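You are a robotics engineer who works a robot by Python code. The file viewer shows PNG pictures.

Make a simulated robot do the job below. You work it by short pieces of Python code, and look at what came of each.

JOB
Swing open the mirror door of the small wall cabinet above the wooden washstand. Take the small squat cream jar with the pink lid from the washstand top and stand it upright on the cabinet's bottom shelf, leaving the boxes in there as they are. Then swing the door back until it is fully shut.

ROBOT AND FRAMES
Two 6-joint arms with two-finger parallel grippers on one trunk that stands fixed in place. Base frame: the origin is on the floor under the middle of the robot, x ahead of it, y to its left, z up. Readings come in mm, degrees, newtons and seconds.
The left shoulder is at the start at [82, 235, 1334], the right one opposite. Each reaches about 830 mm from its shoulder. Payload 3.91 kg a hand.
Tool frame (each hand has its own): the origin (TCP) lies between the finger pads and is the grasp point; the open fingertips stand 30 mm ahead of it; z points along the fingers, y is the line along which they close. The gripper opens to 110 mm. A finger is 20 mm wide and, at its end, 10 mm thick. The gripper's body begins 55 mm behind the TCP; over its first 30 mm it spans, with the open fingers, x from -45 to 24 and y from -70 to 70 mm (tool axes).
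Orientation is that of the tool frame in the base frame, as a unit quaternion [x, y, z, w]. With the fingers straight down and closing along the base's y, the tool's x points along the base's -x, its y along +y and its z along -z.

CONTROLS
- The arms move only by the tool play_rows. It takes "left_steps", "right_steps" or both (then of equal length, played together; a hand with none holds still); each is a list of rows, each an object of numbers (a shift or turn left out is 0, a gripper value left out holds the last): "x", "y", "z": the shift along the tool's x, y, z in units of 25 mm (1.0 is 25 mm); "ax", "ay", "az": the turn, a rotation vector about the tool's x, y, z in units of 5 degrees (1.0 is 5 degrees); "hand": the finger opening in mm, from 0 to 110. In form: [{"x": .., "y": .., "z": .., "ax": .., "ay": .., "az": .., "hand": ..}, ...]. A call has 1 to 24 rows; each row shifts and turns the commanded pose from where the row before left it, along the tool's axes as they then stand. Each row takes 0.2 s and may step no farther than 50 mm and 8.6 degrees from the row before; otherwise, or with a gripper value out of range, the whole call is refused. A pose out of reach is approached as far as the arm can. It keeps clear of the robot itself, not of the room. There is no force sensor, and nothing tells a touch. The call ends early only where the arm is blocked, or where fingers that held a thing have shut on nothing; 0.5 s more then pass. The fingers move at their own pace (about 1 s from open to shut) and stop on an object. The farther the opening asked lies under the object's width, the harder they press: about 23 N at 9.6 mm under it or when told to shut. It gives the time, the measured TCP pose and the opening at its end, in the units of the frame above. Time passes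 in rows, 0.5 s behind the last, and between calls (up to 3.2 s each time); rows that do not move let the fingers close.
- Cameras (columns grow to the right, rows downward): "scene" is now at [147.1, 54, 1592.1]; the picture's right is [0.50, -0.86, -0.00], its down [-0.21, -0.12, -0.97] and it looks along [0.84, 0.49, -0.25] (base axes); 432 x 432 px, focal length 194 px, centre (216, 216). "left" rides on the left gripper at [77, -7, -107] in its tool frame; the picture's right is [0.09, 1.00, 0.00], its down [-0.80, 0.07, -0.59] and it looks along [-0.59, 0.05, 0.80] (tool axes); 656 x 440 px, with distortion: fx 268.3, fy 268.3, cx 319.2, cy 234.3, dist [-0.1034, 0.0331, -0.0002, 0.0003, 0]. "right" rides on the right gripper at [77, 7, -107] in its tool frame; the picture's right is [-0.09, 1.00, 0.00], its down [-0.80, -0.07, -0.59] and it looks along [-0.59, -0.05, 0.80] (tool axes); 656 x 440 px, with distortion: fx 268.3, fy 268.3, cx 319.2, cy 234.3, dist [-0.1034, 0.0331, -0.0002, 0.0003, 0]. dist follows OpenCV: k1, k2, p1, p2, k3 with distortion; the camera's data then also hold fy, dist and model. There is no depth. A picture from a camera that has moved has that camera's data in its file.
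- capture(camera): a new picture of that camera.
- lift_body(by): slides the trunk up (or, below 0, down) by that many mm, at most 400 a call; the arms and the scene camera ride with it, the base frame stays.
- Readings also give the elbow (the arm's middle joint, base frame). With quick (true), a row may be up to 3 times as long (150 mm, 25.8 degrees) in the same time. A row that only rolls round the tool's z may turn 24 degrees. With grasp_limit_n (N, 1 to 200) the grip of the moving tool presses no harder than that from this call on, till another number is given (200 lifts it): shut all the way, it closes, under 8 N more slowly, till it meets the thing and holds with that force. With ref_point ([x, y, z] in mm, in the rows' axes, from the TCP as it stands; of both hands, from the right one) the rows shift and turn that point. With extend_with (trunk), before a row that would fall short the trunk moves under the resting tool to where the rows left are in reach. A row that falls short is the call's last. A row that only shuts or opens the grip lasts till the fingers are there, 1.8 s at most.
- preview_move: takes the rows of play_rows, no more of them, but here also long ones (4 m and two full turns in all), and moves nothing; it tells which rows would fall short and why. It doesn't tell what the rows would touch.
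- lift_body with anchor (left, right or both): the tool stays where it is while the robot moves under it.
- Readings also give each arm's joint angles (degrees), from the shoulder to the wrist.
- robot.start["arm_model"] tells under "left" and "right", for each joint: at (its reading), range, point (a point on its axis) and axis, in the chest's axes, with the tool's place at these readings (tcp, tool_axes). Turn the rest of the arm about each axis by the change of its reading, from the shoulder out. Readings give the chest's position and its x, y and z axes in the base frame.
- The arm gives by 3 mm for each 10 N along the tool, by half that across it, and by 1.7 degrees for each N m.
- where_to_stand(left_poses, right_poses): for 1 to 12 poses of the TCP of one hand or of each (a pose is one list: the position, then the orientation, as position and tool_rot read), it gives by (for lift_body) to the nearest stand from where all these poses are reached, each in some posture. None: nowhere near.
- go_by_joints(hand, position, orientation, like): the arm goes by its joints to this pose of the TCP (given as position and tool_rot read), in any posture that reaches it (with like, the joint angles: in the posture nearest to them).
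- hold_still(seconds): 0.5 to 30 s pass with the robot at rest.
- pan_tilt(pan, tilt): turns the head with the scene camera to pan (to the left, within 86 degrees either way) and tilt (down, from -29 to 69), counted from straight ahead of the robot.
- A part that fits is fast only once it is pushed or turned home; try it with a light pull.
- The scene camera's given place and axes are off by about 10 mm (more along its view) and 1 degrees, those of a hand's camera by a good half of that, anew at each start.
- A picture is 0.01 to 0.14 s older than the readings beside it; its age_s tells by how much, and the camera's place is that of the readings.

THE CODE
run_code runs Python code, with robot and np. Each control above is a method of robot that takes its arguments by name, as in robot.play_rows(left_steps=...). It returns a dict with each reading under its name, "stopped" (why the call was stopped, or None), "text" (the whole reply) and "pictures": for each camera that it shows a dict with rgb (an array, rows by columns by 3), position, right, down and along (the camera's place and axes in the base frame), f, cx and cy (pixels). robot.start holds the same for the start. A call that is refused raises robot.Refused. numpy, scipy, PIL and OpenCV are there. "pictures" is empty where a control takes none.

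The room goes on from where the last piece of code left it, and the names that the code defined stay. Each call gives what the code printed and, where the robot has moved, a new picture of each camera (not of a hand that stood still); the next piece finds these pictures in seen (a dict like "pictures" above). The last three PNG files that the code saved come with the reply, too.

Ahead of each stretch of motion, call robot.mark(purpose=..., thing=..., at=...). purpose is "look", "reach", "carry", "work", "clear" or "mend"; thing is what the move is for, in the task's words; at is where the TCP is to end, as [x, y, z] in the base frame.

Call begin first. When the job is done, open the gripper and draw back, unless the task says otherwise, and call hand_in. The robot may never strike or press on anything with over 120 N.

Request:
begin()

```text
The code runs in /workdir/runs/start0.
time: 0.0
left_position: [365.7, 474.1, 1440.5]
left_tool_rot: [0.0, 1.0, -0.001, 0.0]
left_width: 109.9
left_joint angles: [8.5, 135.5, 0.0, 92.5, 135.9, -96.3, 3.9]
left_elbow: [76.4, 478.5, 1585.9]
right_position: [395.2, -563.5, 1408.1]
right_tool_rot: [-0.001, 1.0, 0.0, 0.0]
right_width: 110.3
right_joint angles: [-4.1, 131.6, 0.0, 77.8, 131.6, -94.0, -10.2]
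right_elbow: [109.8, -500.8, 1561.9]
trunk travel left (down, up): [-829.0, 111.0]
chest position: [1.8, -0.5, 1334.6]
chest axes: [[1.0, 0.0, -0.0024], [0.0, 1.0, 0.0002], [0.0024, -0.0002, 1.0]]
head pan, tilt: [30.3, 14.2]
at 0 s; pictures: scene, right, left
```

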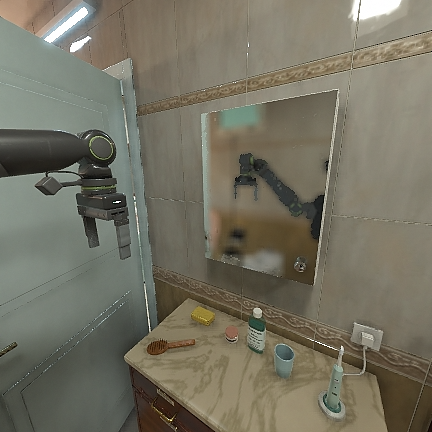

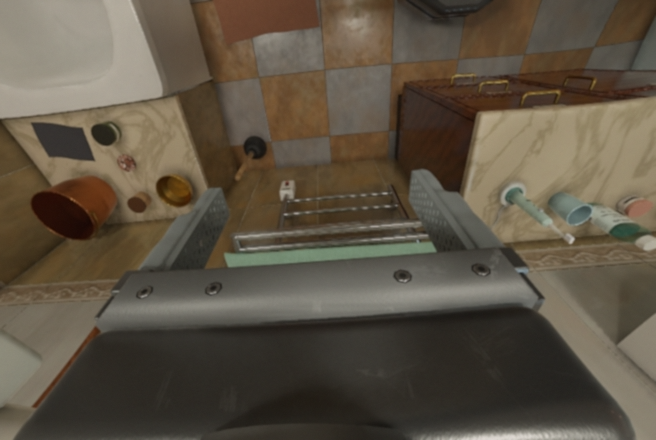

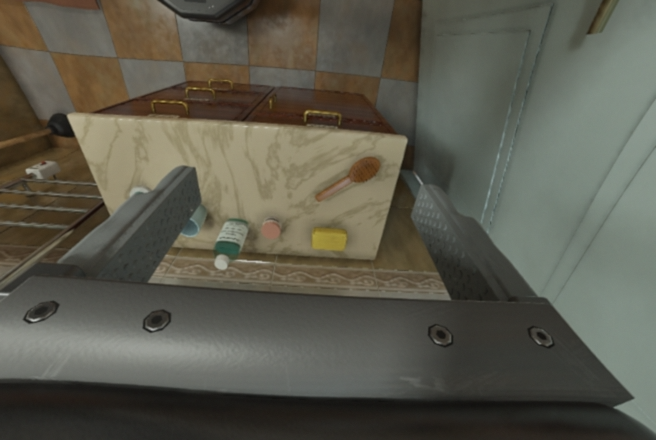

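```python
import numpy as np, cv2
from PIL import Image
from scipy.spatial.transform import Rotation as R
S=robot.start
print(S.keys())
for k,p in S['pictures'].items():
    print(k,{a:(b if a!='rgb' else b.shape) for a,b in p.items()})
print(S['arm_model'])
def save(p,name,box=None,sc=3):
    im=Image.fromarray(p['rgb'])
    if box: im=im.crop(box)
    im=im.resize((int(im.width*sc),int(im.height*sc)),Image.BICUBIC); im.save(name)
save(S['pictures']['scene'],'s.png',None,3)
save(S['pictures']['left'],'l.png',(60,70,440,300),3)
save(S['pictures']['right'],'r.png',(400,50,656,440),3)
```

```text
dict_keys(['stopped', 'text', 'time', 'left_position', 'left_tool_rot', 'left_width', 'left_joint angles', 'left_elbow', 'right_position', 'right_tool_rot', 'right_width', 'right_joint angles', 'right_elbow', 'trunk travel left (down, up)', 'chest position', 'chest axes', 'head pan, tilt', 'pictures', 'arm_model'])
scene {'position': array([ 147.1,   54. , 1592.1]), 'right': array([ 0.5042, -0.8636, -0.0014]), 'down': array([-0.2146, -0.1237, -0.9689]), 'along': array([ 0.8365,  0.4888, -0.2476]), 'f': 193.5, 'cx': 216.0, 'cy': 216.0, 'age_s': 0.049, 'rgb': (432, 432, 3)}
right {'position': array([ 317.5, -557.6, 1514.2]), 'right': array([8.750e-02, 9.961e-01, 3.000e-04]), 'down': array([ 0.8008, -0.0705,  0.5947]), 'along': array([ 0.5924, -0.0517, -0.804 ]), 'f': 268.3, 'cx': 319.2, 'cy': 234.3, 'fy': 268.3, 'dist': array([-0.1034,  0.0331, -0.0002,  0.0003,  0.    ]), 'model': 'radial', 'age_s': 0.03, 'rgb': (440, 656, 3)}
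left {'position': array([ 289.6,  467. , 1548.5]), 'right': array([-8.88e-02,  9.96e-01, -2.00e-04]), 'down': array([0.8005, 0.0714, 0.5951]), 'along': array([ 0.5927,  0.0527, -0.8037]), 'f': 268.3, 'cx': 319.2, 'cy': 234.3, 'fy': 268.3, 'dist': array([-0.1034,  0.0331, -0.0002,  0.0003,  0.    ]), 'model': 'radial', 'age_s': 0.026, 'rgb': (440, 656, 3)}
{'left': {'at': [8.49, 135.55, 0.0, 92.51, 135.9, -96.3, 3.87], 'range': [[-66.0, 170.0], [-23.0, 147.0], [0.0, 0.0], [2.0, 144.0], [-164.0, 164.0], [-115.0, 115.0], [-172.0, 172.0]], 'point': [[76.8, 165.3, 0.3], [79.3, 235.3, 0.5], [71.1, 309.0, 74.8], [71.7, 480.2, 251.2], [163.0, 488.0, 276.1], [358.5, 474.7, 298.6], [358.7, 474.7, 243.6]], 'axis': [[0.0006, -0.969, -0.2472], [0.9887, -0.0365, 0.1455], [0.0, 0.0, 0.0], [0.1279, 0.7113, -0.6911], [-0.9912, 0.0672, -0.1143], [-0.0676, -0.9977, -0.0003], [-0.0046, 0.0, 1.0]], 'slides': [False, False, False, False, False, False, False], 'tcp': [359.3, 474.7, 108.6], 'tool_axes': [[-1.0, 0.0001, -0.0046], [0.0001, 1.0, 0.0], [0.0046, 0.0, -1.0]]}, 'right': {'at': [-4.14, 131.61, 0.0, 77.76, 131.63, -94.04, -10.16], 'range': [[-66.0, 170.0], [-23.0, 147.0], [0.0, 0.0], [2.0, 144.0], [-164.0, 164.0], [-115.0, 115.0], [-172.0, 172.0]], 'point': [[76.8, -164.7, 0.4], [75.5, -234.7, 0.5], [78.8, -313.2, 70.1], [106.5, -496.7, 231.2], [194.0, -527.6, 251.4], [387.5, -562.3, 266.1], [387.8, -562.4, 211.1]], 'axis': [[-0.0006, -0.9689, 0.2476], [-0.9976, 0.0179, 0.0675], [0.0, 0.0, 0.0], [0.0623, 0.6637, 0.7454], [0.9816, -0.176, 0.0746], [-0.1765, -0.9843, 0.0], [0.0041, -0.0007, -1.0]], 'slides': [False, False, False, False, False, False, False], 'tcp': [388.3, -562.5, 76.1], 'tool_axes': [[-1.0, 0.0, -0.0041], [0.0, 1.0, -0.0007], [0.0041, -0.0007, -1.0]]}}
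at 0 s; pictures: s.png, l.png, r.png
```

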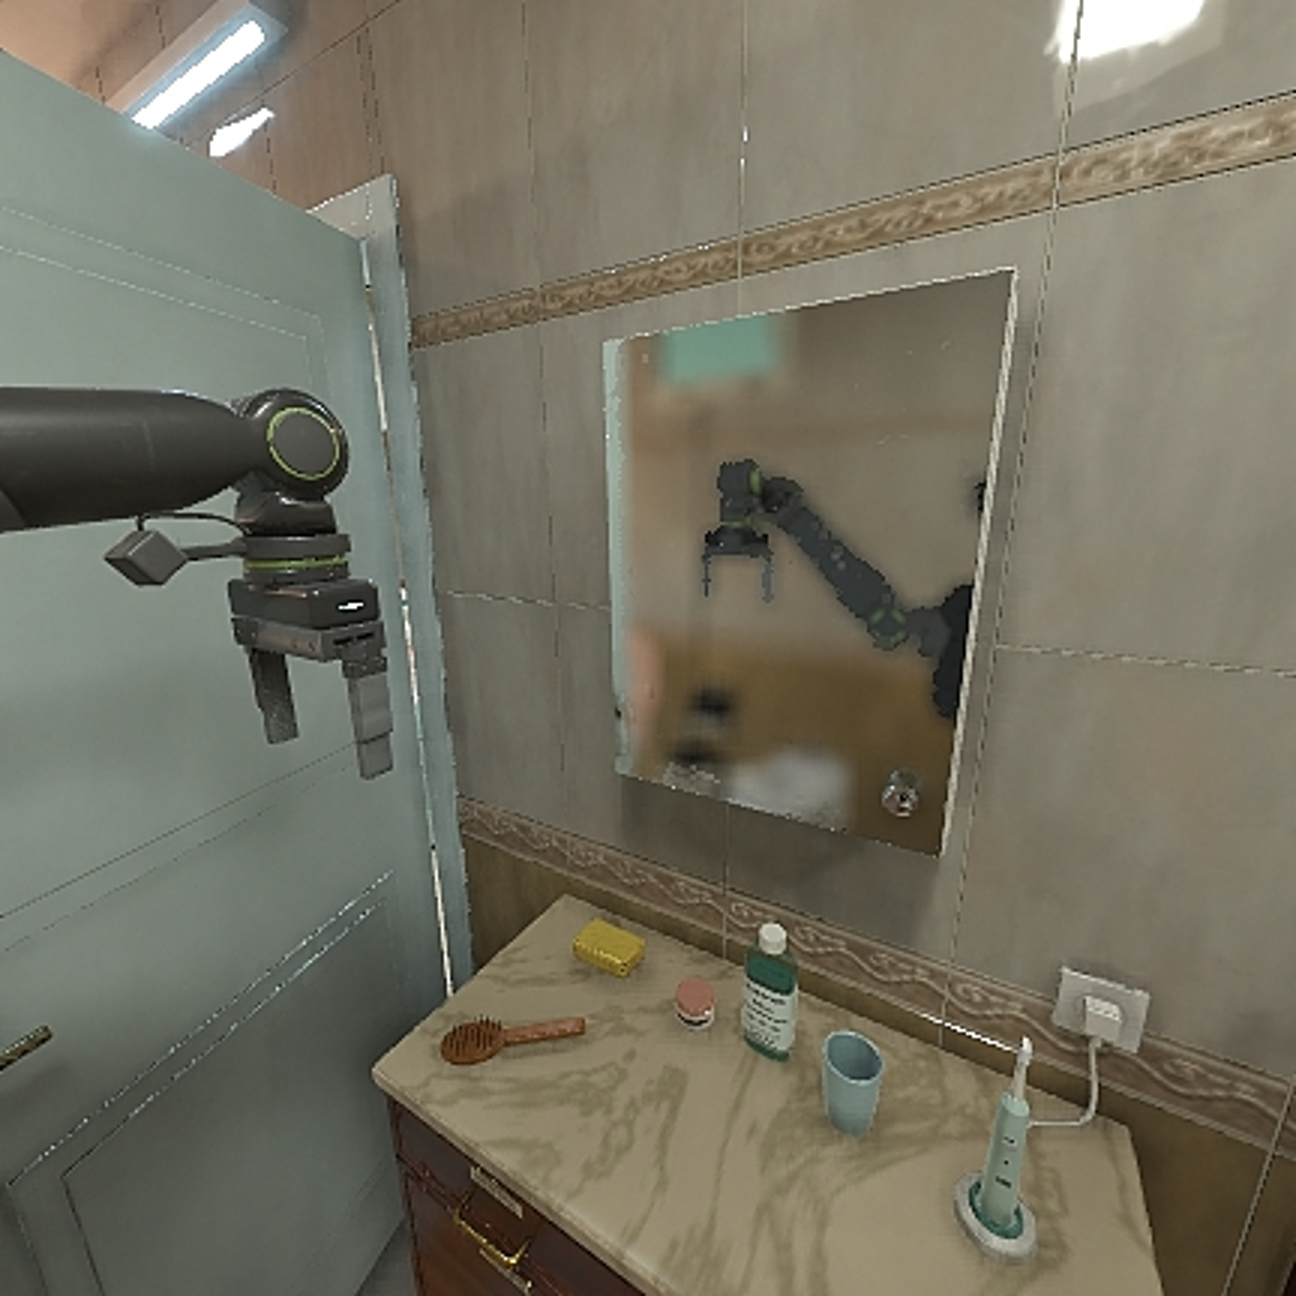

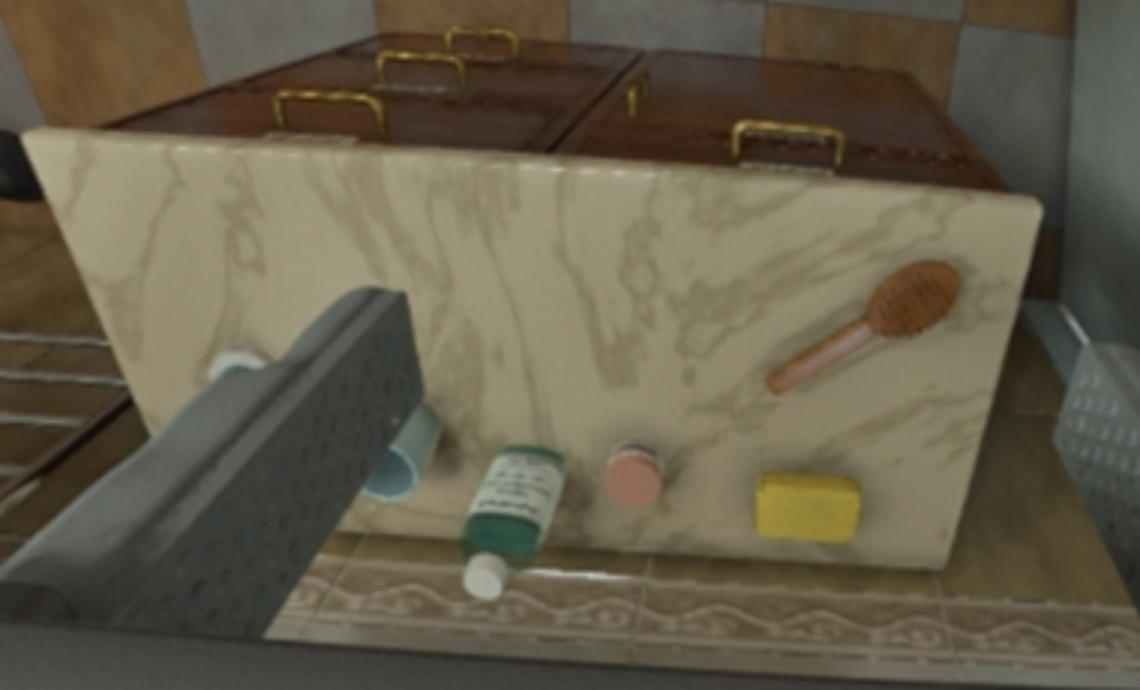

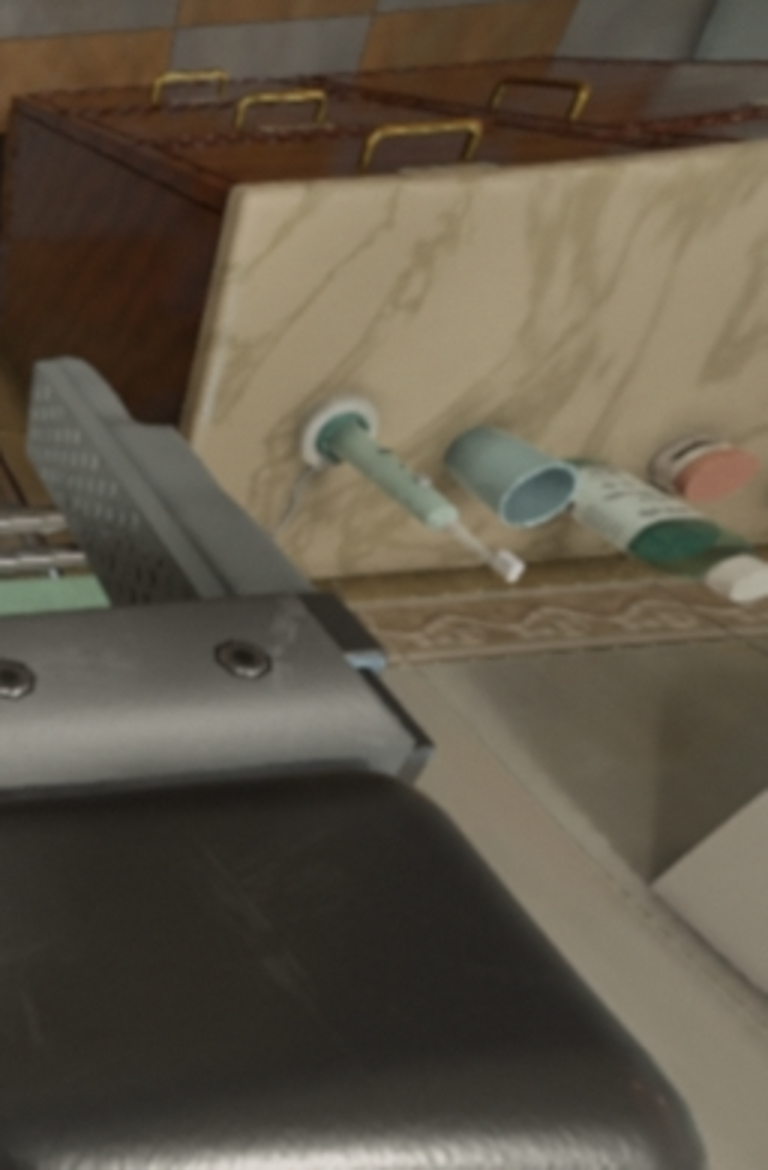

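```python
np.set_printoptions(precision=1,suppress=True,linewidth=150)
def ray(p,u,v):
    if 'dist' in p:
        K=np.array([[p['f'],0,p['cx']],[0,p['fy'],p['cy']],[0,0,1]])
        x,y=cv2.undistortPointsIter(np.array([[[u,v]]],float),K,np.array(p['dist']),None,None,(3,100,1e-9))[0,0]
    else:
        x,y=(u-p['cx'])/p['f'],(v-p['cy'])/p['f']
    d=x*np.array(p['right'])+y*np.array(p['down'])+np.array(p['along'])
    return np.array(p['position'],float),d/np.linalg.norm(d)
def proj(p,X):
    X=np.atleast_2d(np.array(X,float))-p['position']
    c=np.stack([X@p['right'],X@p['down'],X@p['along']],1)
    x=c[:,0]/c[:,2];y=c[:,1]/c[:,2]
    if 'dist' in p:
        k1,k2,p1,p2,k3=p['dist'];r2=x*x+y*y;f=1+k1*r2+k2*r2*r2+k3*r2**3
        x,y=x*f+2*p1*x*y+p2*(r2+2*x*x),y*f+p1*(r2+2*y*y)+2*p2*x*y
    return np.stack([p['cx']+p['f']*x,p['cy']+p.get('fy',p['f'])*y],1)
def tri(*rays):
    A=np.zeros((3,3));b=np.zeros(3)
    for o,d in rays:
        M=np.eye(3)-np.outer(d,d);A+=M;b+=M@o
    X=np.linalg.solve(A,b)
    return X,np.array([np.linalg.norm(np.cross(X-o,d)) for o,d in rays])
def hit(r,ax,val):
    o,d=r;return o+d*(val-o[ax])/d[ax]
P0=S['pictures'];s0,l0,r0=P0['scene'],P0['left'],P0['right']
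sp=lambda u,v:ray(s0,u/3-.33,v/3-.33)
lp=lambda u,v:ray(l0,60+u/3-.33,70+v/3-.33)
rp=lambda u,v:ray(r0,400+u/3-.33,50+v/3-.33)
print('jar top',tri(sp(694,993),lp(632,480),rp(720,475)))
print('bottle cap',tri(sp(772,932),lp(484,582),rp(752,583)))
print('cup top',tri(sp(853,1056),rp(540,494)))
print('front left',tri(sp(373,1071),lp(1042,205)))
print('back left',tri(sp(566,895),lp(945,569)))
print('front right',tri(rp(238,190),lp(25,135)))
print('brush tip',tri(rp(510,568),sp(1027,1045)))
print('sponge',tri(sp(608,940),lp(808,510)))
for n,uv in dict(tl=(604,341),tr=(1012,269),br=(941,855),bl=(617,772),knob=(900,798)).items():
    print(n,[hit(sp(*uv),0,x) for x in (650,700,750,800)])
save(s0,'s.png',(270,230,350,310),12)
```

```text
jar top (array([779.2, 356.3, 882.9]), array([11. ,  4.4,  7.7]))
bottle cap (array([ 791.1,  246.9, 1029. ]), array([8.1, 2.8, 9.1]))
cup top (array([744.6, 121.8, 939.8]), array([7.2, 7.2]))
front left (array([496.2, 722.4, 810.8]), array([13.2, 13.2]))
back left (array([962.4, 738.6, 785.1]), array([7.8, 7.8]))
front right (array([ 482.6, -180.2,  838. ]), array([0.3, 0.3]))
brush tip (array([ 706.4,  -34.4, 1082.5]), array([7.6, 7.6]))
sponge (array([833.5, 544.7, 852.7]), array([9.7, 9.7]))
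tl [array([ 650. ,  396.9, 1739.2]), array([ 700. ,  431. , 1753.8]), array([ 750. ,  465.1, 1768.5]), array([ 800. ,  499.2, 1783.1])]
tr [array([ 650. ,   65.6, 1742.2]), array([ 700. ,   66.7, 1757.1]), array([ 750. ,   67.9, 1772.1]), array([ 800.,   69., 1787.])]
br [array([ 650. ,   59.2, 1298.4]), array([ 700. ,   59.7, 1269.2]), array([ 750. ,   60.2, 1240. ]), array([ 800. ,   60.7, 1210.8])]
bl [array([ 650. ,  390.2, 1293.7]), array([ 700. ,  423.6, 1264.1]), array([ 750. ,  457. , 1234.4]), array([ 800. ,  490.4, 1204.7])]
knob [array([ 650. ,   96.1, 1342.1]), array([ 700. ,  100.3, 1317.2]), array([ 750. ,  104.4, 1292.3]), array([ 800. ,  108.6, 1267.5])]
at 0 s; pictures: s.png
```

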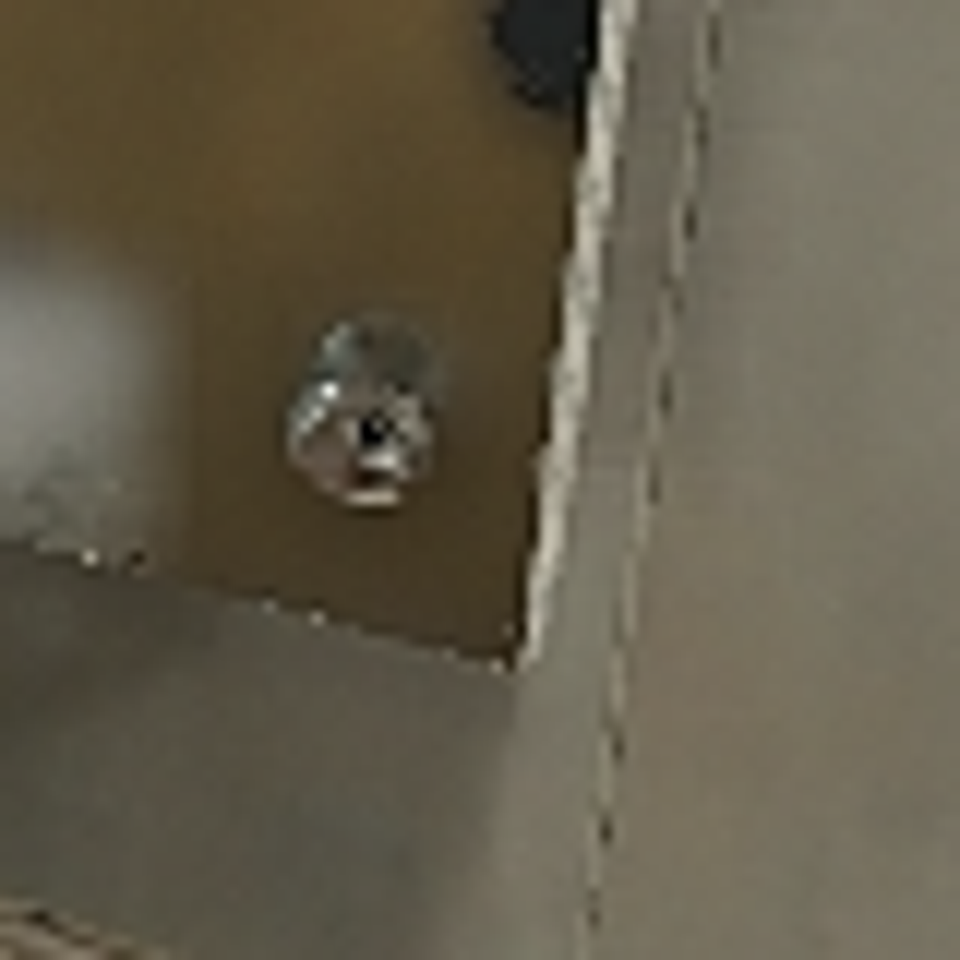

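```python
save(s0,'a.png',(20,120,150,270),8)
save(s0,'b.png',(195,80,345,290),6)
def Tof(r,h='left'):
    return np.array(r[h+'_position'],float),R.from_quat(r[h+'_tool_rot']).as_matrix()
p,M=Tof(S)
for loc in ([0,60,30],[0,-60,30],[0,0,-190]):
    X=p+M@loc; print(loc,X,(proj(s0,X)+.5-[20,120])*8)
    for xm in (700,750,800):
        Y=X.copy();Y[0]=2*xm-X[0];print('   ',xm,(proj(s0,Y)+.5-[195,80])*6)
print('cab back bottom right',[hit(rp(650,886),0,x) for x in (860,880,900,920)])
print('cab bottom edge',[hit(rp(768,790),1,y) for y in (50,60,70)],[hit(rp(650,886),1,y) for y in (50,60,70)])
```

```text
[0, 60, 30] [ 365.7  534.  1410.4] [[ 554.2 1005.5]]
    700 [[166.5 735.3]]
    750 [[216.6 719.1]]
    800 [[259.7 705.1]]
[0, -60, 30] [ 365.7  414.  1410.6] [[ 803.5 1095.5]]
    700 [[293.7 747.8]]
    750 [[336.5 729.7]]
    800 [[372.9 714.2]]
[0, 0, -190] [ 365.7  474.5 1630.5] [[538.5 215.8]]
    700 [[233.1 473. ]]
    750 [[281.9 476.9]]
    800 [[323.3 480.3]]
cab back bottom right [array([ 860. ,   14.7, 1238.8]), array([ 880. ,   35.8, 1228.6]), array([ 900. ,   56.9, 1218.4]), array([ 920. ,   78. , 1208.3])]
cab bottom edge [array([ 777.1,   50. , 1221.6]), array([ 784.7,   60. , 1216.8]), array([ 792.2,   70. , 1211.9])] [array([ 893.5,   50. , 1221.8]), array([ 902.9,   60. , 1217. ]), array([ 912.4,   70. , 1212.1])]
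at 0 s; pictures: a.png, b.png
```

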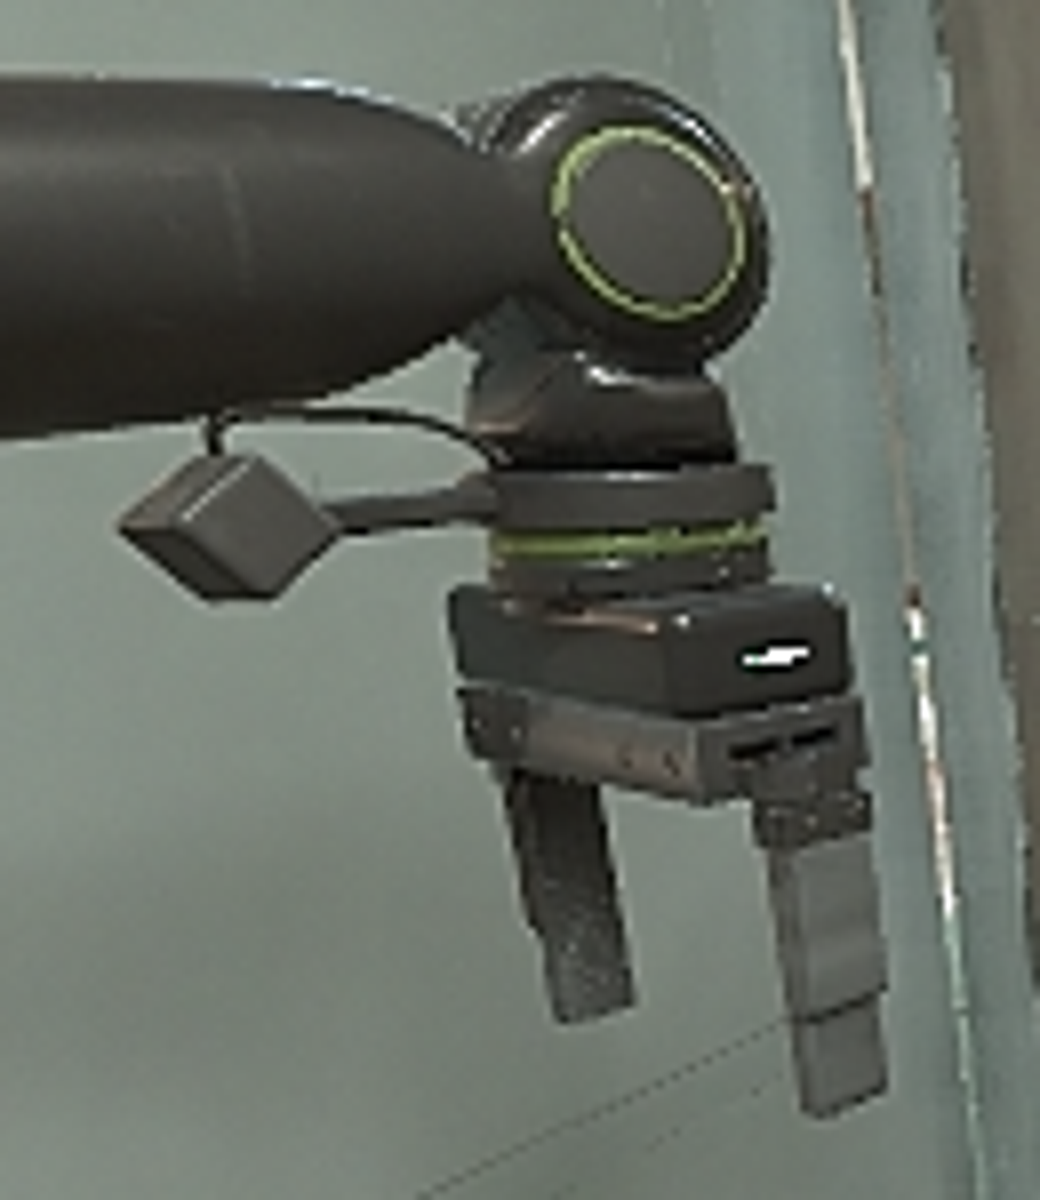

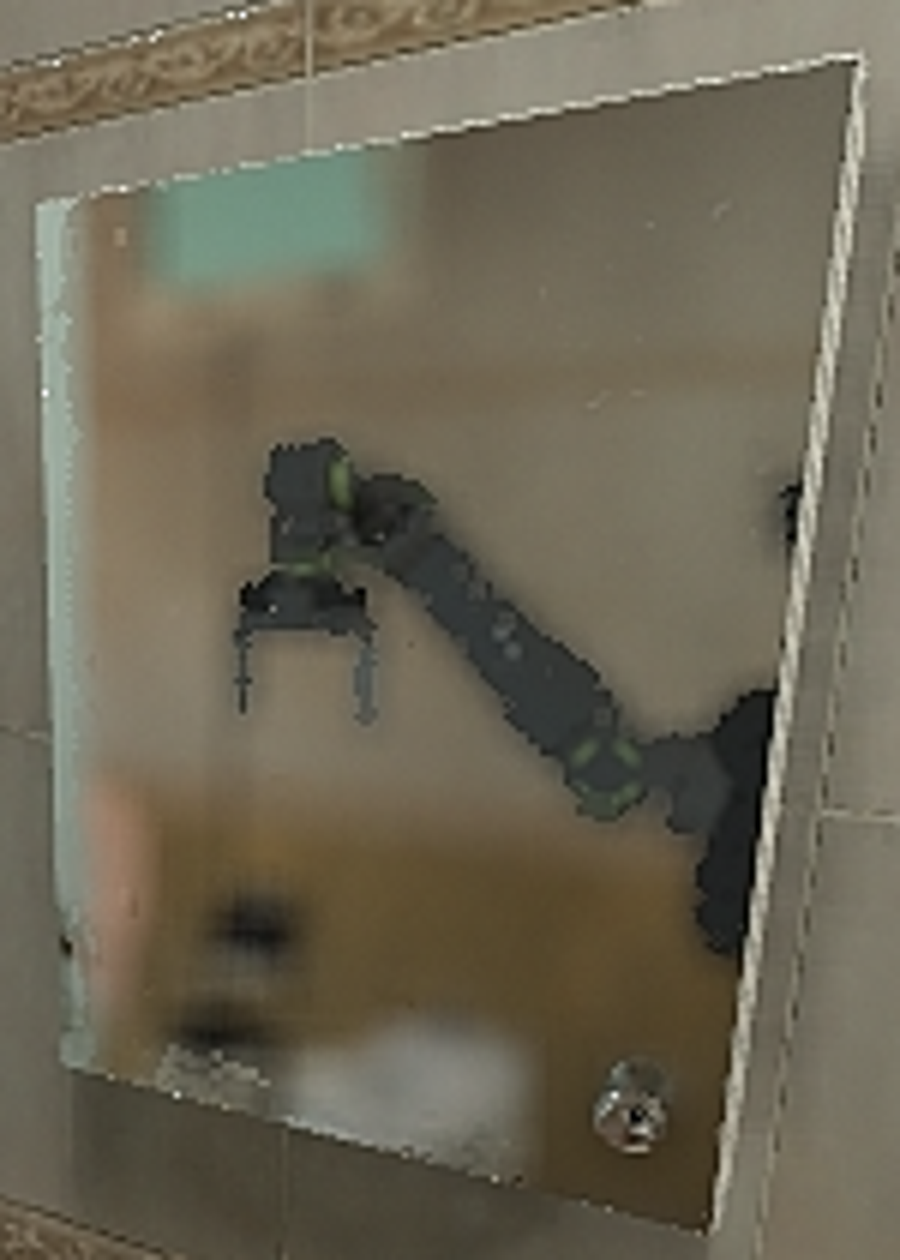

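```python
from scipy.optimize import least_squares
def corr(p,c):
    q=dict(p);B=np.stack([p['right'],p['down'],p['along']],1)
    B2=B@R.from_rotvec(np.radians(c[:3])).as_matrix()
    q['right'],q['down'],q['along']=B2.T;q['position']=np.array(p['position'])+B@c[3:];return q
V={'scene':np.zeros(6),'left':np.zeros(6),'right':np.zeros(6),
   'jar':np.array([779,356,883.]),'cap':np.array([791,247,1029.]),'cup':np.array([745,122,940.]),'tip':np.array([706,-34,1082.]),'sponge':np.array([800,540,870.]),
   'tab':np.array([480,890,-180,700,840.]),'yaw':np.zeros(1),'door':np.array([750,65,460,1240,1770.]),'hb':np.array([650,470,850.])}
def W(v,x,y,z):
    a=np.radians(v['yaw'][0]);dx,dy=x-750,y-260
    return np.array([750+dx*np.cos(a)-dy*np.sin(a),260+dx*np.sin(a)+dy*np.cos(a),z])
def mir(v,X):
    a=np.radians(v['yaw'][0]);n=np.array([np.cos(a),np.sin(a),0]);o=W(v,v['door'][0],260,0);X=np.array(X,float)
    return X-2*n*((X-o)@n)
OB=[]
def ob(cam,pic,uv,f,off=(0,0),sc=1,s=1.0):
    if isinstance(f,str): f=(lambda k:(lambda v:v[k]))(f)
    OB.append((cam,pic,np.array(uv)/sc+np.array(off),f,s))
so=lambda uv,f,s=.7:ob('scene',s0,uv,f,(0,0),3,s)
lo=lambda uv,f,s=1:ob('left',l0,uv,f,(60,70),3,s)
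ro=lambda uv,f,s=1:ob('right',r0,uv,f,(400,50),3,s)
so((694,993),'jar');lo((632,480),'jar');ro((720,475),'jar')
so((772,932),'cap');lo((484,582),'cap');ro((752,583),'cap',2)
so((853,1056),'cup');ro((540,494),'cup')
so((1027,1047),'tip');ro((510,568),'tip',1.5)
so((608,940),'sponge',1);lo((808,513),'sponge',1.5)
so((585,1025),'hb');lo((771,385),'hb')
T=lambda i,j:(lambda v:W(v,v['tab'][i],v['tab'][j],v['tab'][4]))
so((373,1071),T(0,3));lo((1042,205),T(0,3));so((566,895),T(1,3));lo((945,569),T(1,3))
ro((238,190),T(0,2));lo((25,135),T(0,2));so((1129,1127),T(1,2))
D=lambda j,k:(lambda v:W(v,v['door'][0],v['door'][j],v['door'][k]))
for uv,f in (((36,203),D(2,4)),((860,52),D(1,4)),((712,1235),D(1,3)),((61,1064),D(2,3))): ob('scene',s0,uv,f,(195,80),6,.7)
ob('scene',s0,(595,1012),lambda v:np.array([365.7,532,1410.4]),(20,120),8,1)
ob('scene',s0,(845,1100),lambda v:np.array([365.7,415,1410.6]),(20,120),8,1)
ob('scene',s0,(241,714),lambda v:mir(v,[365.7,534,1410.4]),(195,80),6,1)
ob('scene',s0,(366,724),lambda v:mir(v,[365.7,414,1410.4]),(195,80),6,1)
ro((650,886),lambda v:W(v,v['tab'][1]+5,v['door'][1],v['door'][3]),3)
def solve():
    global V
    ks=list(V);sz=[len(V[k]) for k in ks]
    un=lambda x:dict(zip(ks,np.split(x,np.cumsum(sz)[:-1])))
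    def res(x):
        v=un(x);r=[((proj(corr(p,v[c]),f(v))[0]-uv)/s) for c,p,uv,f,s in OB]
        r.append(v['scene']/[.7,.7,.7,6,6,10])
        for c in('left','right'): r.append(v[c]/[.4,.4,.4,3.5,3.5,5])
        return np.concatenate(r)
    o=least_squares(res,np.concatenate([V[k] for k in ks]),loss='soft_l1')
    V=un(o.x);sd=un(np.sqrt(np.diag(np.linalg.pinv(o.jac.T@o.jac))))
    for k in ks: print(k,np.round(V[k],2),'+-',sd[k])
    print(np.round(o.fun[:2*len(OB)].reshape(-1,2).T,1))
solve()
# arm model
AM=S['arm_model']
def fk(q,h='left',cz=1334.6):
    m=AM[h];Rm=np.eye(3);t=np.zeros(3);pts=[]
    for i in range(7):
        pt=np.array(m['point'][i]);pts.append(Rm@pt+t)
        a=np.array(m['axis'][i])
        if not a.any():continue
        Ri=R.from_rotvec(a/np.linalg.norm(a)*np.radians(q[i]-m['at'][i])).as_matrix()
        t=t+Rm@(pt-Ri@pt);Rm=Rm@Ri
    C=np.array(S['chest axes']).T;c=np.array([1.8,-.5,cz])
    return C@(Rm@m['tcp']+t)+c,C@Rm@np.array(m['tool_axes']).T,np.array(pts)@C.T+c
print(fk(S['left_joint angles']))
```

```text
scene [ 0.1 -0.6  0.6 -2.4 -1.4 -6.3] +- [0.2 0.4 0.2 4.3 2.5 5.2]
left [-0.1 -0.   0.2 -0.4  0.3 14.3] +- [0.3 0.3 0.3 3.3 3.1 5.3]
right [-0.1  0.2  0.3  0.3  1.4 -0.9] +- [0.3 0.4 0.3 3.5 3.6 4.5]
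jar [778.9 363.9 886.2] +- [7.3 5.2 8.2]
cap [ 792.   254.7 1030.1] +- [6.7 4.7 6.1]
cup [749.7 134.4 934. ] +- [6.8 5.2 7.3]
tip [ 710.   -26.  1078.3] +- [5.9 5.1 5.4]
sponge [813.6 544.2 875.5] +- [13.6  8.3 15.3]
tab [ 487.9  913.7 -169.5  716.8  834.4] +- [4.4 7.6 5.2 7.5 7.4]
yaw [0.1] +- [0.3]
door [ 769.2   68.   486.4 1219.8 1780.2] +- [7.4 4.9 5.2 4.4 5.5]
hb [679.9 494.3 850.1] +- [ 7.8  6.1 10.9]
[[ 0.3  0.2  0.1  0.2  0.2  0.2  0.  -0.  -0.   0.  -0.1 -0.  -0.3 -0.1 -0.3 -0.3 -0.4 -0.5  0.1  0.3  0.3 -0.1 -0.  -0.1  0.1  0.9 -0.3  0.3 -1.
  -0.7]
 [ 0.3  0.4 -0.1  0.1 -0.1  0.3 -0.1 -0.1  0.1  0.2  0.1  0.2  0.2  0.4 -0.4  0.  -0.2 -0.4  0.  -0.3 -0.1 -0.3  0.2 -0.  -0.2  0.3 -0.1 -0.2 -0.4
   0.3]]
(array([ 361.4,  474.3, 1442.3]), array([[-1., -0.,  0.],
       [-0.,  1., -0.],
       [-0., -0., -1.]]), array([[  78.6,  164.8, 1334.7],
       [  81.1,  234.8, 1335. ],
       [  73.1,  308.6, 1409.2],
       [  74.1,  479.9, 1585.5],
       [ 165.5,  487.7, 1610.2],
       [ 361. ,  474.4, 1632.3],
       [ 361.1,  474.3, 1577.3]]))
at 0 s; pictures: none, as the robot has not moved
```

```python
sc0=corr(s0,V['scene']);lc0=corr(l0,V['left'])
print('knob',[hit(ray(sc0,270+362/12,230+433/12),0,x) for x in (735,745,755)], 'refl',[hit(ray(sc0,270+378/12,230+375/12),0,x) for x in (770,785,795)])
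print('room door floor',[hit(ray(lc0,*uv),2,10) for uv in ((421,2),(419,80),(415,160))])
print('room door top',[hit(ray(sc0,u/3,v/3),2,2030) for u,v in ((0,50),(360,240))])
print('handle',tri(ray(sc0,48/3,1033/3),ray(lc0,594,30)))
def ori(yaw,pitch,roll=0):
    # roll 0: camera on top
    B=np.array([[0,0,1],[0,-1,0],[1,0,0]],float).T
    return R.from_euler('ZY',[yaw,pitch],degrees=True).as_matrix()@B@R.from_euler('z',roll,degrees=True).as_matrix()
OFF=np.array([4.3,0,-1.8])
idx=[0,1,3,4,5,6]
def ik(p,M,q0,cz=1334.6,h='left'):
    rg=np.array(AM[h]['range'])[idx]
    def full(x):
        q=np.zeros(7);q[idx]=x;return q
    def f(x):
        a,b,_=fk(full(x),h,cz);return np.r_[a+OFF-p,300*R.from_matrix(b@M.T).as_rotvec()]
    o=least_squares(f,np.clip(np.array(q0,float)[idx],rg[:,0]+.1,rg[:,1]-.1),bounds=(rg[:,0],rg[:,1]),max_nfev=60)
    return full(o.x),np.linalg.norm(o.fun)
def allik(p,M,cz=1334.6,n=25):
    rg=np.array(AM['left']['range']);out=[];g=np.random.default_rng(0)
    for i in range(n):
        q,e=ik(p,M,g.uniform(rg[:,0],rg[:,1]),cz)
        if e<1 and not any(np.abs(q-o).max()<2 for o in out): out.append(q)
    return out
Rz=lambda a:R.from_euler('z',a,degrees=True).as_matrix()
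Hg=np.array([778,486,0.]);K0=np.array([745,112,1290.])
for roll in (0,90,-90):
    M=ori(0,0,roll)
    print('roll',roll)
    for q in allik(K0-100*M[:,2],M): print('  ',q,fk(q)[2][3])
```

```text
knob [array([ 735. ,  109.8, 1295.3]), array([ 745. ,  110.8, 1290.3]), array([ 755. ,  111.7, 1285.2])] refl [array([ 770. ,  110.7, 1295.6]), array([ 785. ,  112.1, 1288.5]), array([ 795. ,  113. , 1283.7])]
room door floor [array([ 90.6, 911.8,  10. ]), array([404.8, 991.8,  10. ]), array([ 829.9, 1090.4,   10. ])]
room door top [array([ 416. ,  946.1, 2030. ]), array([ 860.6, 1043. , 2030. ])]
handle (array([ 239.4,  889.8, 1038.3]), array([2.5, 2.5]))
roll 0
   [ 33.9 -16.9   0.  114.  159.5  55.7  -0.5] [ 271.6  117.  1062.8]
roll 90
   [ 33.9 -16.9   0.  114.1 -20.5 -55.7  89.5] [ 271.7  117.1 1062.8]
   [ 33.9 -16.9   0.  114.  159.5  55.7 -90.5] [ 271.6  117.  1062.8]
roll -90
   [ 33.9 -16.9   0.  114.  159.5  55.7  89.5] [ 271.6  117.  1062.8]
   [ 33.9 -16.9   0.  114.1 -20.5 -55.7 -90.5] [ 271.7  117.  1062.8]
at 0 s; pictures: none, as the robot has not moved
```

```python
def knob(th,K=None): 
    K=K0 if K is None else K
    return Hg+Rz(-th)@(K-Hg)
for cz in (1334.6,):
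  for roll,q in ((90,[34,-17,0,114,-20,-55,90]),(-90,[34,-17,0,114,-20,-55,-90]),(180,[34,-17,0,114,-20,-55,0])):
    for lag in (1,.75):
        print('cz',cz,'roll',roll,'lag',lag)
        for th in (0,20,40,60,70,80,90):
            M=ori(-th*lag,0,roll);q,e=ik(knob(th)-18*M[:,2],M,q,cz)
            P=fk(q,'left',cz)[2];print('  ',th,q,round(e,1),P[3],P[5])
for cz in (1100,1200):
  for pitch in (30,45):
    for roll in (0,180):
        print('jar',cz,pitch,roll,allik(np.array([779,364,865.]),ori(0,pitch,roll),cz,12))
for cz in (1200,1334,1440):
  for pitch in (30,45):
    for roll in (0,180):
        print('shelf',cz,pitch,roll,allik(np.array([830,250,1270.]),ori(0,pitch,roll),cz,12))
```

```text
cz 1334.6 roll 90 lag 1
   0 [ 43.4  -8.    0.   95.8 -20.3 -48.7 101.4] 0.0 [ 327.2  159.6 1091.7] [ 532.7  112.  1291.9]
   20 [ 29.6   6.3   0.  124.9  17.9 -62.9  89.2] 0.0 [ 275.8  259.3 1042.6] [ 419.3  217.  1291.9]
   40 [ 12.5  53.9   0.  133.4  62.4 -33.3  97.3] 0.0 [ 160.2  514.8 1139.3] [ 348.7  354.4 1291.9]
   60 [-26.  107.1   0.  113.8  36.7  50.  138.1] 11.5 [  96.5  571.5 1429.4] [ 340.2  506.7 1284.6]
   70 [-29.  107.2   0.   98.2  25.8  72.8 147.9] 9.3 [  96.1  571.6 1428.7] [ 349.2  585.8 1286.4]
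   80 [ -8.2  89.8   0.   81.5   1.   90.5 172. ] 1.4 [  83.3  585.3 1331.6] [ 362.  658. 1292.]
   90 [ -2.8  86.6   0.   68.6  -4.5 107.9 172. ] 46.6 [  92.4  584.4 1313.3] [ 353.   711.8 1293.2]
cz 1334.6 roll 90 lag 0.75
   0 [ 43.4  -8.    0.   95.8 -20.3 -48.7 101.4] 0.0 [ 327.2  159.6 1091.7] [ 532.7  112.  1291.9]
   20 [ 29.5   1.2   0.  125.8   9.5 -64.2  88.7] 0.0 [ 272.4  228.3 1039.4] [ 413.9  199.7 1291.9]
   40 [ 13.5  46.9   0.  139.6  40.  -44.7 112.5] 0.0 [ 171.1  487.  1108.4] [ 327.9  324.7 1291.9]
   60 [-29.4 107.1   0.  123.5  63.7  38.8 110.4] 34.6 [  95.8  571.8 1428.2] [ 312.8  465.4 1266.6]
   70 [-34.4 107.1   0.  105.   41.1  59.9 132.9] 50.4 [  95.   572.1 1427. ] [ 329.   558.4 1255. ]
   80 [-36.5 107.2   0.   87.5  31.6  79.7 144.6] 34.9 [  94.8  572.1 1426.7] [ 328.   645.7 1269.4]
   90 [-23.2  98.    0.   73.1  15.1  91.2 161.2] 0.0 [  75.   582.2 1380.3] [ 320.1  711.2 1291.8]
cz 1334.6 roll -90 lag 1
   0 [ 43.4  -8.    0.   95.8 -20.3 -48.7 -78.6] 0.0 [ 327.2  159.5 1091.7] [ 532.7  112.  1291.9]
   20 [ 29.6   6.3   0.  124.9  17.9 -62.9 -90.8] 0.0 [ 275.8  259.2 1042.6] [ 419.3  217.  1291.9]
   40 [ 12.5  53.9   0.  133.4  62.4 -33.3 -82.7] 0.0 [ 160.2  514.8 1139.2] [ 348.7  354.4 1291.9]
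   60 [-26.  107.1   0.  113.8  36.7  50.  -41.9] 11.6 [  96.5  571.5 1429.4] [ 340.1  506.6 1284.6]
   70 [-29.  107.2   0.   98.2  25.8  72.8 -32.1] 9.4 [  96.1  571.6 1428.7] [ 349.2  585.8 1286.4]
   80 [-7.4 89.2  0.  81.2  0.3 90.7 -7.2] 0.0 [  84.4  585.2 1328. ] [ 363.5  658.4 1291.8]
   90 [ 14.7  77.3   0.   59.2 -14.9 115.    6.7] 10.4 [ 142.6  573.5 1268.1] [ 392.9  719.5 1292.5]
cz 1334.6 roll -90 lag 0.75
   0 [  42.3    6.8    0.    94.4 -164.    43.9   87.2] 94.1 [ 338.3  249.3 1092. ] [ 551.9  200.8 1283.2]
   20 [  29.3    6.5    0.   125.1 -164.    62.7   90.2] 18.7 [ 274.3  260.4 1041.7] [ 418.1  218.  1290.8]
   40 [  13.5   46.8    0.   139.6 -140.    44.8  112.4] 0.0 [ 171.1  486.7 1108.1] [ 327.9  324.7 1291.7]
   60 [ -29.4  107.1    0.   123.5 -116.4  -38.7  110.4] 34.5 [  95.7  571.8 1428. ] [ 312.8  465.4 1266.5]
   70 [ -34.4  107.1    0.   105.  -138.9  -59.9  132.9] 50.4 [  94.9  572.1 1426.9] [ 329.   558.4 1254.9]
   80 [ -36.5  107.2    0.    87.5 -148.4  -79.7  144.6] 34.8 [  94.7  572.2 1426.6] [ 328.   645.7 1269.4]
   90 [ -24.2   98.7    0.    73.2 -164.   -91.2  160.4] 0.8 [  75.5  581.7 1383.9] [ 319.3  710.8 1292.1]
cz 1334.6 roll 180 lag 1
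   0 [ 43.4  -8.    0.   95.8 -20.3 -48.7  11.4] 0.0 [ 327.2  159.6 1091.7] [ 532.7  112.  1291.9]
   20 [ 29.6   6.3   0.  124.9  17.9 -62.9  -0.8] 0.0 [ 275.8  259.3 1042.6] [ 419.3  217.  1291.9]
   40 [ 12.5  53.9   0.  133.4  62.4 -33.3   7.3] 0.0 [ 160.2  514.8 1139.3] [ 348.7  354.4 1291.9]
   60 [-26.  107.1   0.  113.8  36.7  50.   48.1] 11.6 [  96.5  571.5 1429.4] [ 340.2  506.7 1284.6]
   70 [-29.  107.2   0.   98.2  25.8  72.8  57.9] 9.3 [  96.1  571.6 1428.7] [ 349.2  585.8 1286.4]
   80 [-7.4 89.2  0.  81.2  0.3 90.7 82.8] 0.0 [  84.4  585.2 1328. ] [ 363.5  658.4 1291.8]
   90 [ 14.7  77.3   0.   59.2 -14.9 115.   96.7] 10.5 [ 142.6  573.5 1268.1] [ 392.9  719.5 1292.5]
cz 1334.6 roll 180 lag 0.75
   0 [  41.     5.     0.    93.5 -164.    39.8  172. ] 96.3 [ 331.4  240.  1084.8] [ 552.6  192.9 1267.6]
   20 [  26.5    2.1    0.   124.2 -164.    57.8  172. ] 33.1 [ 256.8  236.1 1030.3] [ 417.8  206.8 1270.6]
   40 [   9.3   45.5    0.   128.9 -116.4   29.7  172. ] 60.6 [ 149.7  482.5 1096.6] [ 361.6  354.6 1249.2]
   60 [-32.6 109.9   0.  133.3 -91.8 -39.5 172. ] 56.2 [ 104.5  567.2 1441.1] [ 284.5  423.3 1263.7]
   70 [ -57.7  124.4    0.   122.3 -103.5  -73.5  172. ] 115.2 [ 176.1  539.7 1469.7] [ 272.6  473.6 1203.5]
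   80 [ -66.   125.4    0.   110.9 -113.2  -85.6  172. ] 162.0 [ 185.7  540.6 1457.4] [ 271.   529.8 1179.7]
   90 [ -66.   122.9    0.   100.9 -122.1  -90.   172. ] 210.4 [ 173.   546.9 1453.1] [ 280.2  580.9 1185. ]
jar 1100 30 0 [array([  41. ,   25.3,    0. ,   67.7, -156.9,   49.5,    0.8])]
jar 1100 30 180 [array([ 41. ,  25.3,   0. ,  67.7,  23.1, -49.5,   0.8])]
jar 1100 45 0 [array([  48.6,   25.7,    0. ,   60.5, -156.3,   65.3,   -0.7])]
jar 1100 45 180 [array([ 48.6,  25.7,   0. ,  60.5,  23.7, -65.4,  -0.7])]
jar 1200 30 0 [array([  38.3,   21.4,    0. ,   54.1, -154.9,   33.7,   -6.1])]
jar 1200 30 180 [array([ 38.3,  21.4,   0. ,  54.1,  25.1, -33.7,  -6.1])]
jar 1200 45 0 [array([  45.2,   22.2,    0. ,   48.5, -156.4,   50.3,   -5.2])]
jar 1200 45 180 [array([ 45.2,  22.2,   0. ,  48.5,  23.6, -50.3,  -5.2])]
shelf 1200 30 0 []
shelf 1200 30 180 [array([ 79.2,  20.4,   0. ,  55.3,  13.3, -74.5,   6.9])]
shelf 1200 45 0 []
shelf 1200 45 180 [array([ 91.5,  20.6,   0. ,  33.2,  14.6, -80.1,   3.1])]
shelf 1334 30 0 [array([  63.5,   16.9,    0. ,   62.9,   10.6,  -66. , -172. ])]
shelf 1334 30 180 [array([ 63.6,  16.9,   0. ,  62.9,  10.6, -66. ,   8. ])]
shelf 1334 45 0 []
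shelf 1334 45 180 [array([ 73. ,  17.7,   0. ,  49. ,  13.4, -76.8,   5.5])]
shelf 1440 30 0 []
shelf 1440 30 180 [array([ 54.6,  13.9,   0. ,  60.3,   8.3, -54.5,   7.6])]
shelf 1440 45 0 []
shelf 1440 45 180 [array([ 63.4,  15. ,   0. ,  49.2,  11.6, -67.1,   5.5])]
at 0 s; pictures: none, as the robot has not moved
```

```python
for cz,pitch,y0 in ((1400,0,0),(1440,0,0),(1334.6,-20,0),(1334.6,-15,-5),(1400,-10,0),(1000,0,0)):
    print('cz',cz,'pitch',pitch,'yaw0',y0);q=[34,-17,0,114,-20,-55,0]
    for th,b in ((0,100),(0,18),(20,18),(40,18),(50,18),(60,18),(70,18),(80,18),(85,18),(85,60)):
        M=ori(y0-th,pitch,180);q,e=ik(knob(th)-b*M[:,2],M,q,cz)
        P=fk(q,'left',cz)[2];print('  ',th,b,q,round(e,1),P[3],P[5])
```

```text
cz 1400 pitch 0 yaw0 0
   0 100 [ 25.  -18.8   0.  110.6 -19.6 -43.6  -1.9] 0.0 [ 227.8  112.6 1105.2] [ 450.7  112.  1291.9]
   0 18 [ 36.5  -9.7   0.   92.5 -22.8 -38.7  12.7] 0.0 [ 294.9  156.4 1130.6] [ 532.7  112.  1291.9]
   20 18 [ 20.4   2.6   0.  121.3  20.4 -51.9  -9.5] 0.0 [ 222.8  243.3 1079.2] [ 419.3  217.  1291.9]
   40 18 [  4.9  43.9   0.  129.6  68.4 -32.2 -12.2] 0.0 [ 125.9  476.9 1150.9] [ 348.7  354.4 1291.9]
   50 18 [ -6.5  67.1   0.  124.1 138.8 -21.4 -70.1] 0.0 [  72.5  557.5 1263.3] [ 332.3  430.2 1291.8]
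   60 18 [ -8.9  74.1   0.  110.9 164.  -43.5 -93. ] 22.5 [  68.3  571.5 1303.3] [ 349.6  500.9 1284.3]
   70 18 [ -4.5  74.5   0.   92.8 164.  -71.2 -93.3] 33.2 [  83.4  572.3 1305.5] [ 373.   583.3 1281.9]
   80 18 [  0.8  74.8   0.   75.4 164.  -95.1 -93.1] 14.1 [ 101.2  572.6 1309. ] [ 377.5  660.9 1288.5]
   85 18 [   5.5   73.8    0.    66.3  162.6 -106.3  -91.6] 0.0 [ 117.2  570.2 1305.2] [ 380.2  693.5 1291.8]
   85 60 [  10.3   73.1    0.    55.2  160.1 -115.   -91.3] 4.7 [ 133.7  568.  1305. ] [ 373.5  731.8 1292.7]
cz 1440 pitch 0 yaw0 0
   0 100 [ 20.5 -19.1   0.  107.4 -19.1 -36.3  -1.9] 0.0 [ 205.7  113.5 1135.3] [ 450.7  112.  1291.9]
   0 18 [ 33.  -10.3   0.   89.3 -25.1 -32.4  14.9] 0.0 [ 278.   156.1 1158.8] [ 532.7  112.  1291.9]
   20 18 [ 15.7   0.9   0.  117.9  23.4 -45.2 -15.6] 0.0 [ 194.5  235.6 1108.4] [ 419.3  217.  1291.9]
   40 18 [  1.1  38.2   0.  126.1  74.4 -32.  -25.7] 0.0 [ 105.3  451.4 1165.8] [ 348.7  354.4 1291.9]
   50 18 [ -7.6  58.6   0.  120.8 131.4 -27.  -70.3] 0.0 [  62.8  533.7 1257.7] [ 332.3  430.2 1291.8]
   60 18 [-13.1  71.    0.  109.8 164.  -45.  -98.2] 3.9 [  50.4  565.5 1327.1] [ 332.7  506.6 1290.2]
   70 18 [ -9.   72.1   0.   93.  164.  -70.7 -98.1] 13.9 [  66.4  568.  1332. ] [ 353.1  583.9 1286.5]
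   80 18 [ -2.4  72.    0.   75.4 162.6 -94.5 -96.7] 0.0 [  90.1  567.8 1331.3] [ 363.6  658.4 1291.8]
   85 18 [   6.4   69.     0.    62.9  157.3 -108.6  -94. ] 0.0 [ 122.9  560.7 1318.2] [ 380.2  693.5 1291.8]
   85 60 [   9.3   69.6    0.    53.8  156.  -115.   -94.9] 10.5 [ 133.3  561.3 1323.8] [ 369.9  727.6 1294.5]
cz 1334.6 pitch -20 yaw0 0
   0 100 [ 23.8 -16.9   0.  104.4 -22.7 -16.9   3.9] 0.0 [ 224.9  124.4 1034. ] [ 468.2  112.  1192.7]
   0 18 [ 37.7  -8.8   0.   89.  -40.2 -18.1  29.9] 0.0 [ 301.8  160.9 1069.4] [ 545.2  112.  1220.7]
   20 18 [ 21.2   1.8   0.  118.4  27.6 -30.6 -16.2] 0.0 [ 226.8  238.3 1015.4] [ 431.1  212.7 1220.7]
   40 18 [  6.5  39.7   0.  128.1  85.  -16.5 -30.5] 0.0 [ 136.   457.3 1069.7] [ 358.3  346.4 1220.7]
   50 18 [ -1.1  57.6   0.  123.3 164.  -20.7 -95.9] 13.8 [  93.4  530.3 1146.8] [ 348.7  411.1 1218.7]
   60 18 [  2.2  59.7   0.  109.6 164.  -43.9 -91.3] 65.6 [ 108.6  536.9 1159.4] [ 386.2  466.4 1209.3]
   70 18 [  9.2  62.7   0.   87.2 164.  -75.4 -87.2] 90.6 [ 138.3  544.2 1180.5] [ 426.9  563.2 1209.8]
   80 18 [  18.8   64.5    0.    61.3  164.  -105.3  -83.1] 81.6 [ 175.1  546.1 1202.9] [ 439.2  666.9 1217. ]
   85 18 [  23.2   65.     0.    51.4  164.  -115.   -80.4] 66.7 [ 191.1  545.2 1213. ] [ 437.1  699.9 1221.2]
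   85 60 [  21.2   66.3    0.    48.5  164.  -115.   -82.3] 63.6 [ 181.5  549.5 1216.2] [ 418.   718.7 1212.8]
cz 1334.6 pitch -15 yaw0 -5
   0 100 [ 25.3 -12.8   0.  109.2  -7.2 -28.4  -5.3] 0.0 [ 237.2  147.6 1032.3] [ 461.6  136.4 1216.8]
   0 18 [ 38.2  -6.3   0.   92.4 -16.4 -24.7  10.9] 0.0 [ 307.5  175.3 1070.3] [ 540.5  129.5 1238. ]
   20 18 [ 23.1   7.2   0.  119.5  32.2 -37.7 -12.6] 0.0 [ 240.2  269.6 1023.6] [ 432.7  230.8 1238. ]
   40 18 [  8.1  45.7   0.  126.7  94.6 -20.2 -33.1] 0.0 [ 142.9  483.6 1095.9] [ 366.   362.8 1238. ]
   50 18 [ -0.3  63.6   0.  121.  164.  -26.3 -90.7] 8.3 [  97.2  548.4 1179.3] [ 356.7  430.5 1236.5]
   60 18 [  3.4  64.5   0.  106.2 164.  -51.1 -87.5] 53.0 [ 113.1  550.2 1185.5] [ 394.2  490.1 1228.7]
   70 18 [  9.8  65.9   0.   85.8 164.  -80.4 -84.7] 70.8 [ 138.3  552.7 1198.7] [ 426.3  578.1 1229.9]
   80 18 [  18.2   66.7    0.    63.5  164.  -107.3  -81.3] 59.3 [ 169.7  551.8 1213.5] [ 435.9  666.7 1235.3]
   85 18 [  21.5   66.9    0.    56.1  164.  -115.   -79.2] 46.8 [ 181.5  551.  1220.2] [ 434.9  692.3 1239.2]
   85 60 [  20.1   68.3    0.    52.9  164.  -115.   -80.9] 51.1 [ 173.9  554.9 1225. ] [ 418.4  712.1 1233.7]
cz 1400 pitch -10 yaw0 0
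   0 100 [ 20.2 -18.6   0.  105.6 -19.2 -24.3  -0.9] 0.0 [ 204.8  117.  1093.6] [ 455.1  112.  1241.5]
   0 18 [ 33.8 -10.    0.   88.9 -31.6 -23.2  21. ] 0.0 [ 282.1  157.3 1121.2] [ 535.8  112.  1255.8]
   20 18 [ 16.5   0.9   0.  117.7  27.4 -36.  -18.4] 0.0 [ 199.4  235.4 1070. ] [ 422.3  215.9 1255.7]
   40 18 [  2.   38.    0.  126.2  83.4 -23.9 -33.3] 0.0 [ 110.3  450.1 1125.3] [ 351.1  352.4 1255.7]
   50 18 [ -6.9  58.5   0.  121.2 152.2 -24.7 -88.5] 0.0 [  66.2  533.4 1216.9] [ 334.4  427.8 1255.7]
   60 18 [ -6.6  64.1   0.  108.1 164.  -47.3 -96.2] 30.3 [  70.5  550.  1246.9] [ 355.8  493.9 1246.4]
   70 18 [ -1.1  66.1   0.   89.3 164.  -75.  -94. ] 45.9 [  94.   554.9 1258.2] [ 383.4  577.9 1243.1]
   80 18 [   6.    67.3    0.    69.5  164.  -100.2  -91.4] 31.8 [ 122.2  556.9 1268.4] [ 393.   661.  1249.2]
   85 18 [  10.4   67.3    0.    59.9  164.  -111.3  -89.1] 15.7 [ 139.4  555.9 1272.2] [ 394.   694.9 1253.1]
   85 60 [  10.9   68.3    0.    53.4  164.  -115.   -90.2] 15.6 [ 140.3  558.1 1278.4] [ 378.2  722.9 1250.8]
cz 1000 pitch 0 yaw0 0
   0 100 [ 87.7   6.5   0.   94.8  -7.8 -92.4  13.7] 0.0 [ 443.2  183.4 1010.1] [ 450.7  112.  1291.9]
   0 18 [ 89.8   8.2   0.   76.2  -6.3 -76.2  15.8] 0.0 [ 443.9  189.7 1026.1] [ 532.7  112.  1291.9]
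   20 18 [ 83.6  25.    0.  104.5  29.8 -91.8  18.6] 0.0 [ 439.8  298.3 1013.5] [ 419.3  217.  1291.9]
   40 18 [ 75.1  60.1   0.  111.5  79.9 -71.9  23.7] 0.0 [ 336.4  485.4 1032.6] [ 348.7  354.4 1291.9]
   50 18 [ 64.9  79.6   0.  106.3 112.7 -56.2   5.1] 0.0 [ 235.5  551.2 1045.9] [ 332.3  430.2 1291.9]
   60 18 [ 51.7  94.7   0.   95.6 151.6 -56.5 -26.9] 0.0 [ 150.5  572.6 1072. ] [ 329.3  507.7 1291.9]
   70 18 [ 51.4  93.9   0.   80.4 162.9 -75.9 -37.5] 0.0 [ 154.   572.6 1068.6] [ 339.9  584.6 1291.9]
   80 18 [  67.1   83.6    0.    59.1  156.  -101.3  -33.6] 0.0 [ 216.6  556.7 1062.5] [ 363.6  658.4 1291.9]
   85 18 [  78.1   78.8    0.    44.7  150.4 -115.   -32.4] 2.2 [ 247.   540.4 1080.5] [ 378.9  692.  1290.5]
   85 60 [  74.6   81.9    0.    42.4  153.5 -115.   -34.5] 28.5 [ 229.5  549.1 1076.7] [ 361.5  715.4 1275.4]
at 0 s; pictures: none, as the robot has not moved
```

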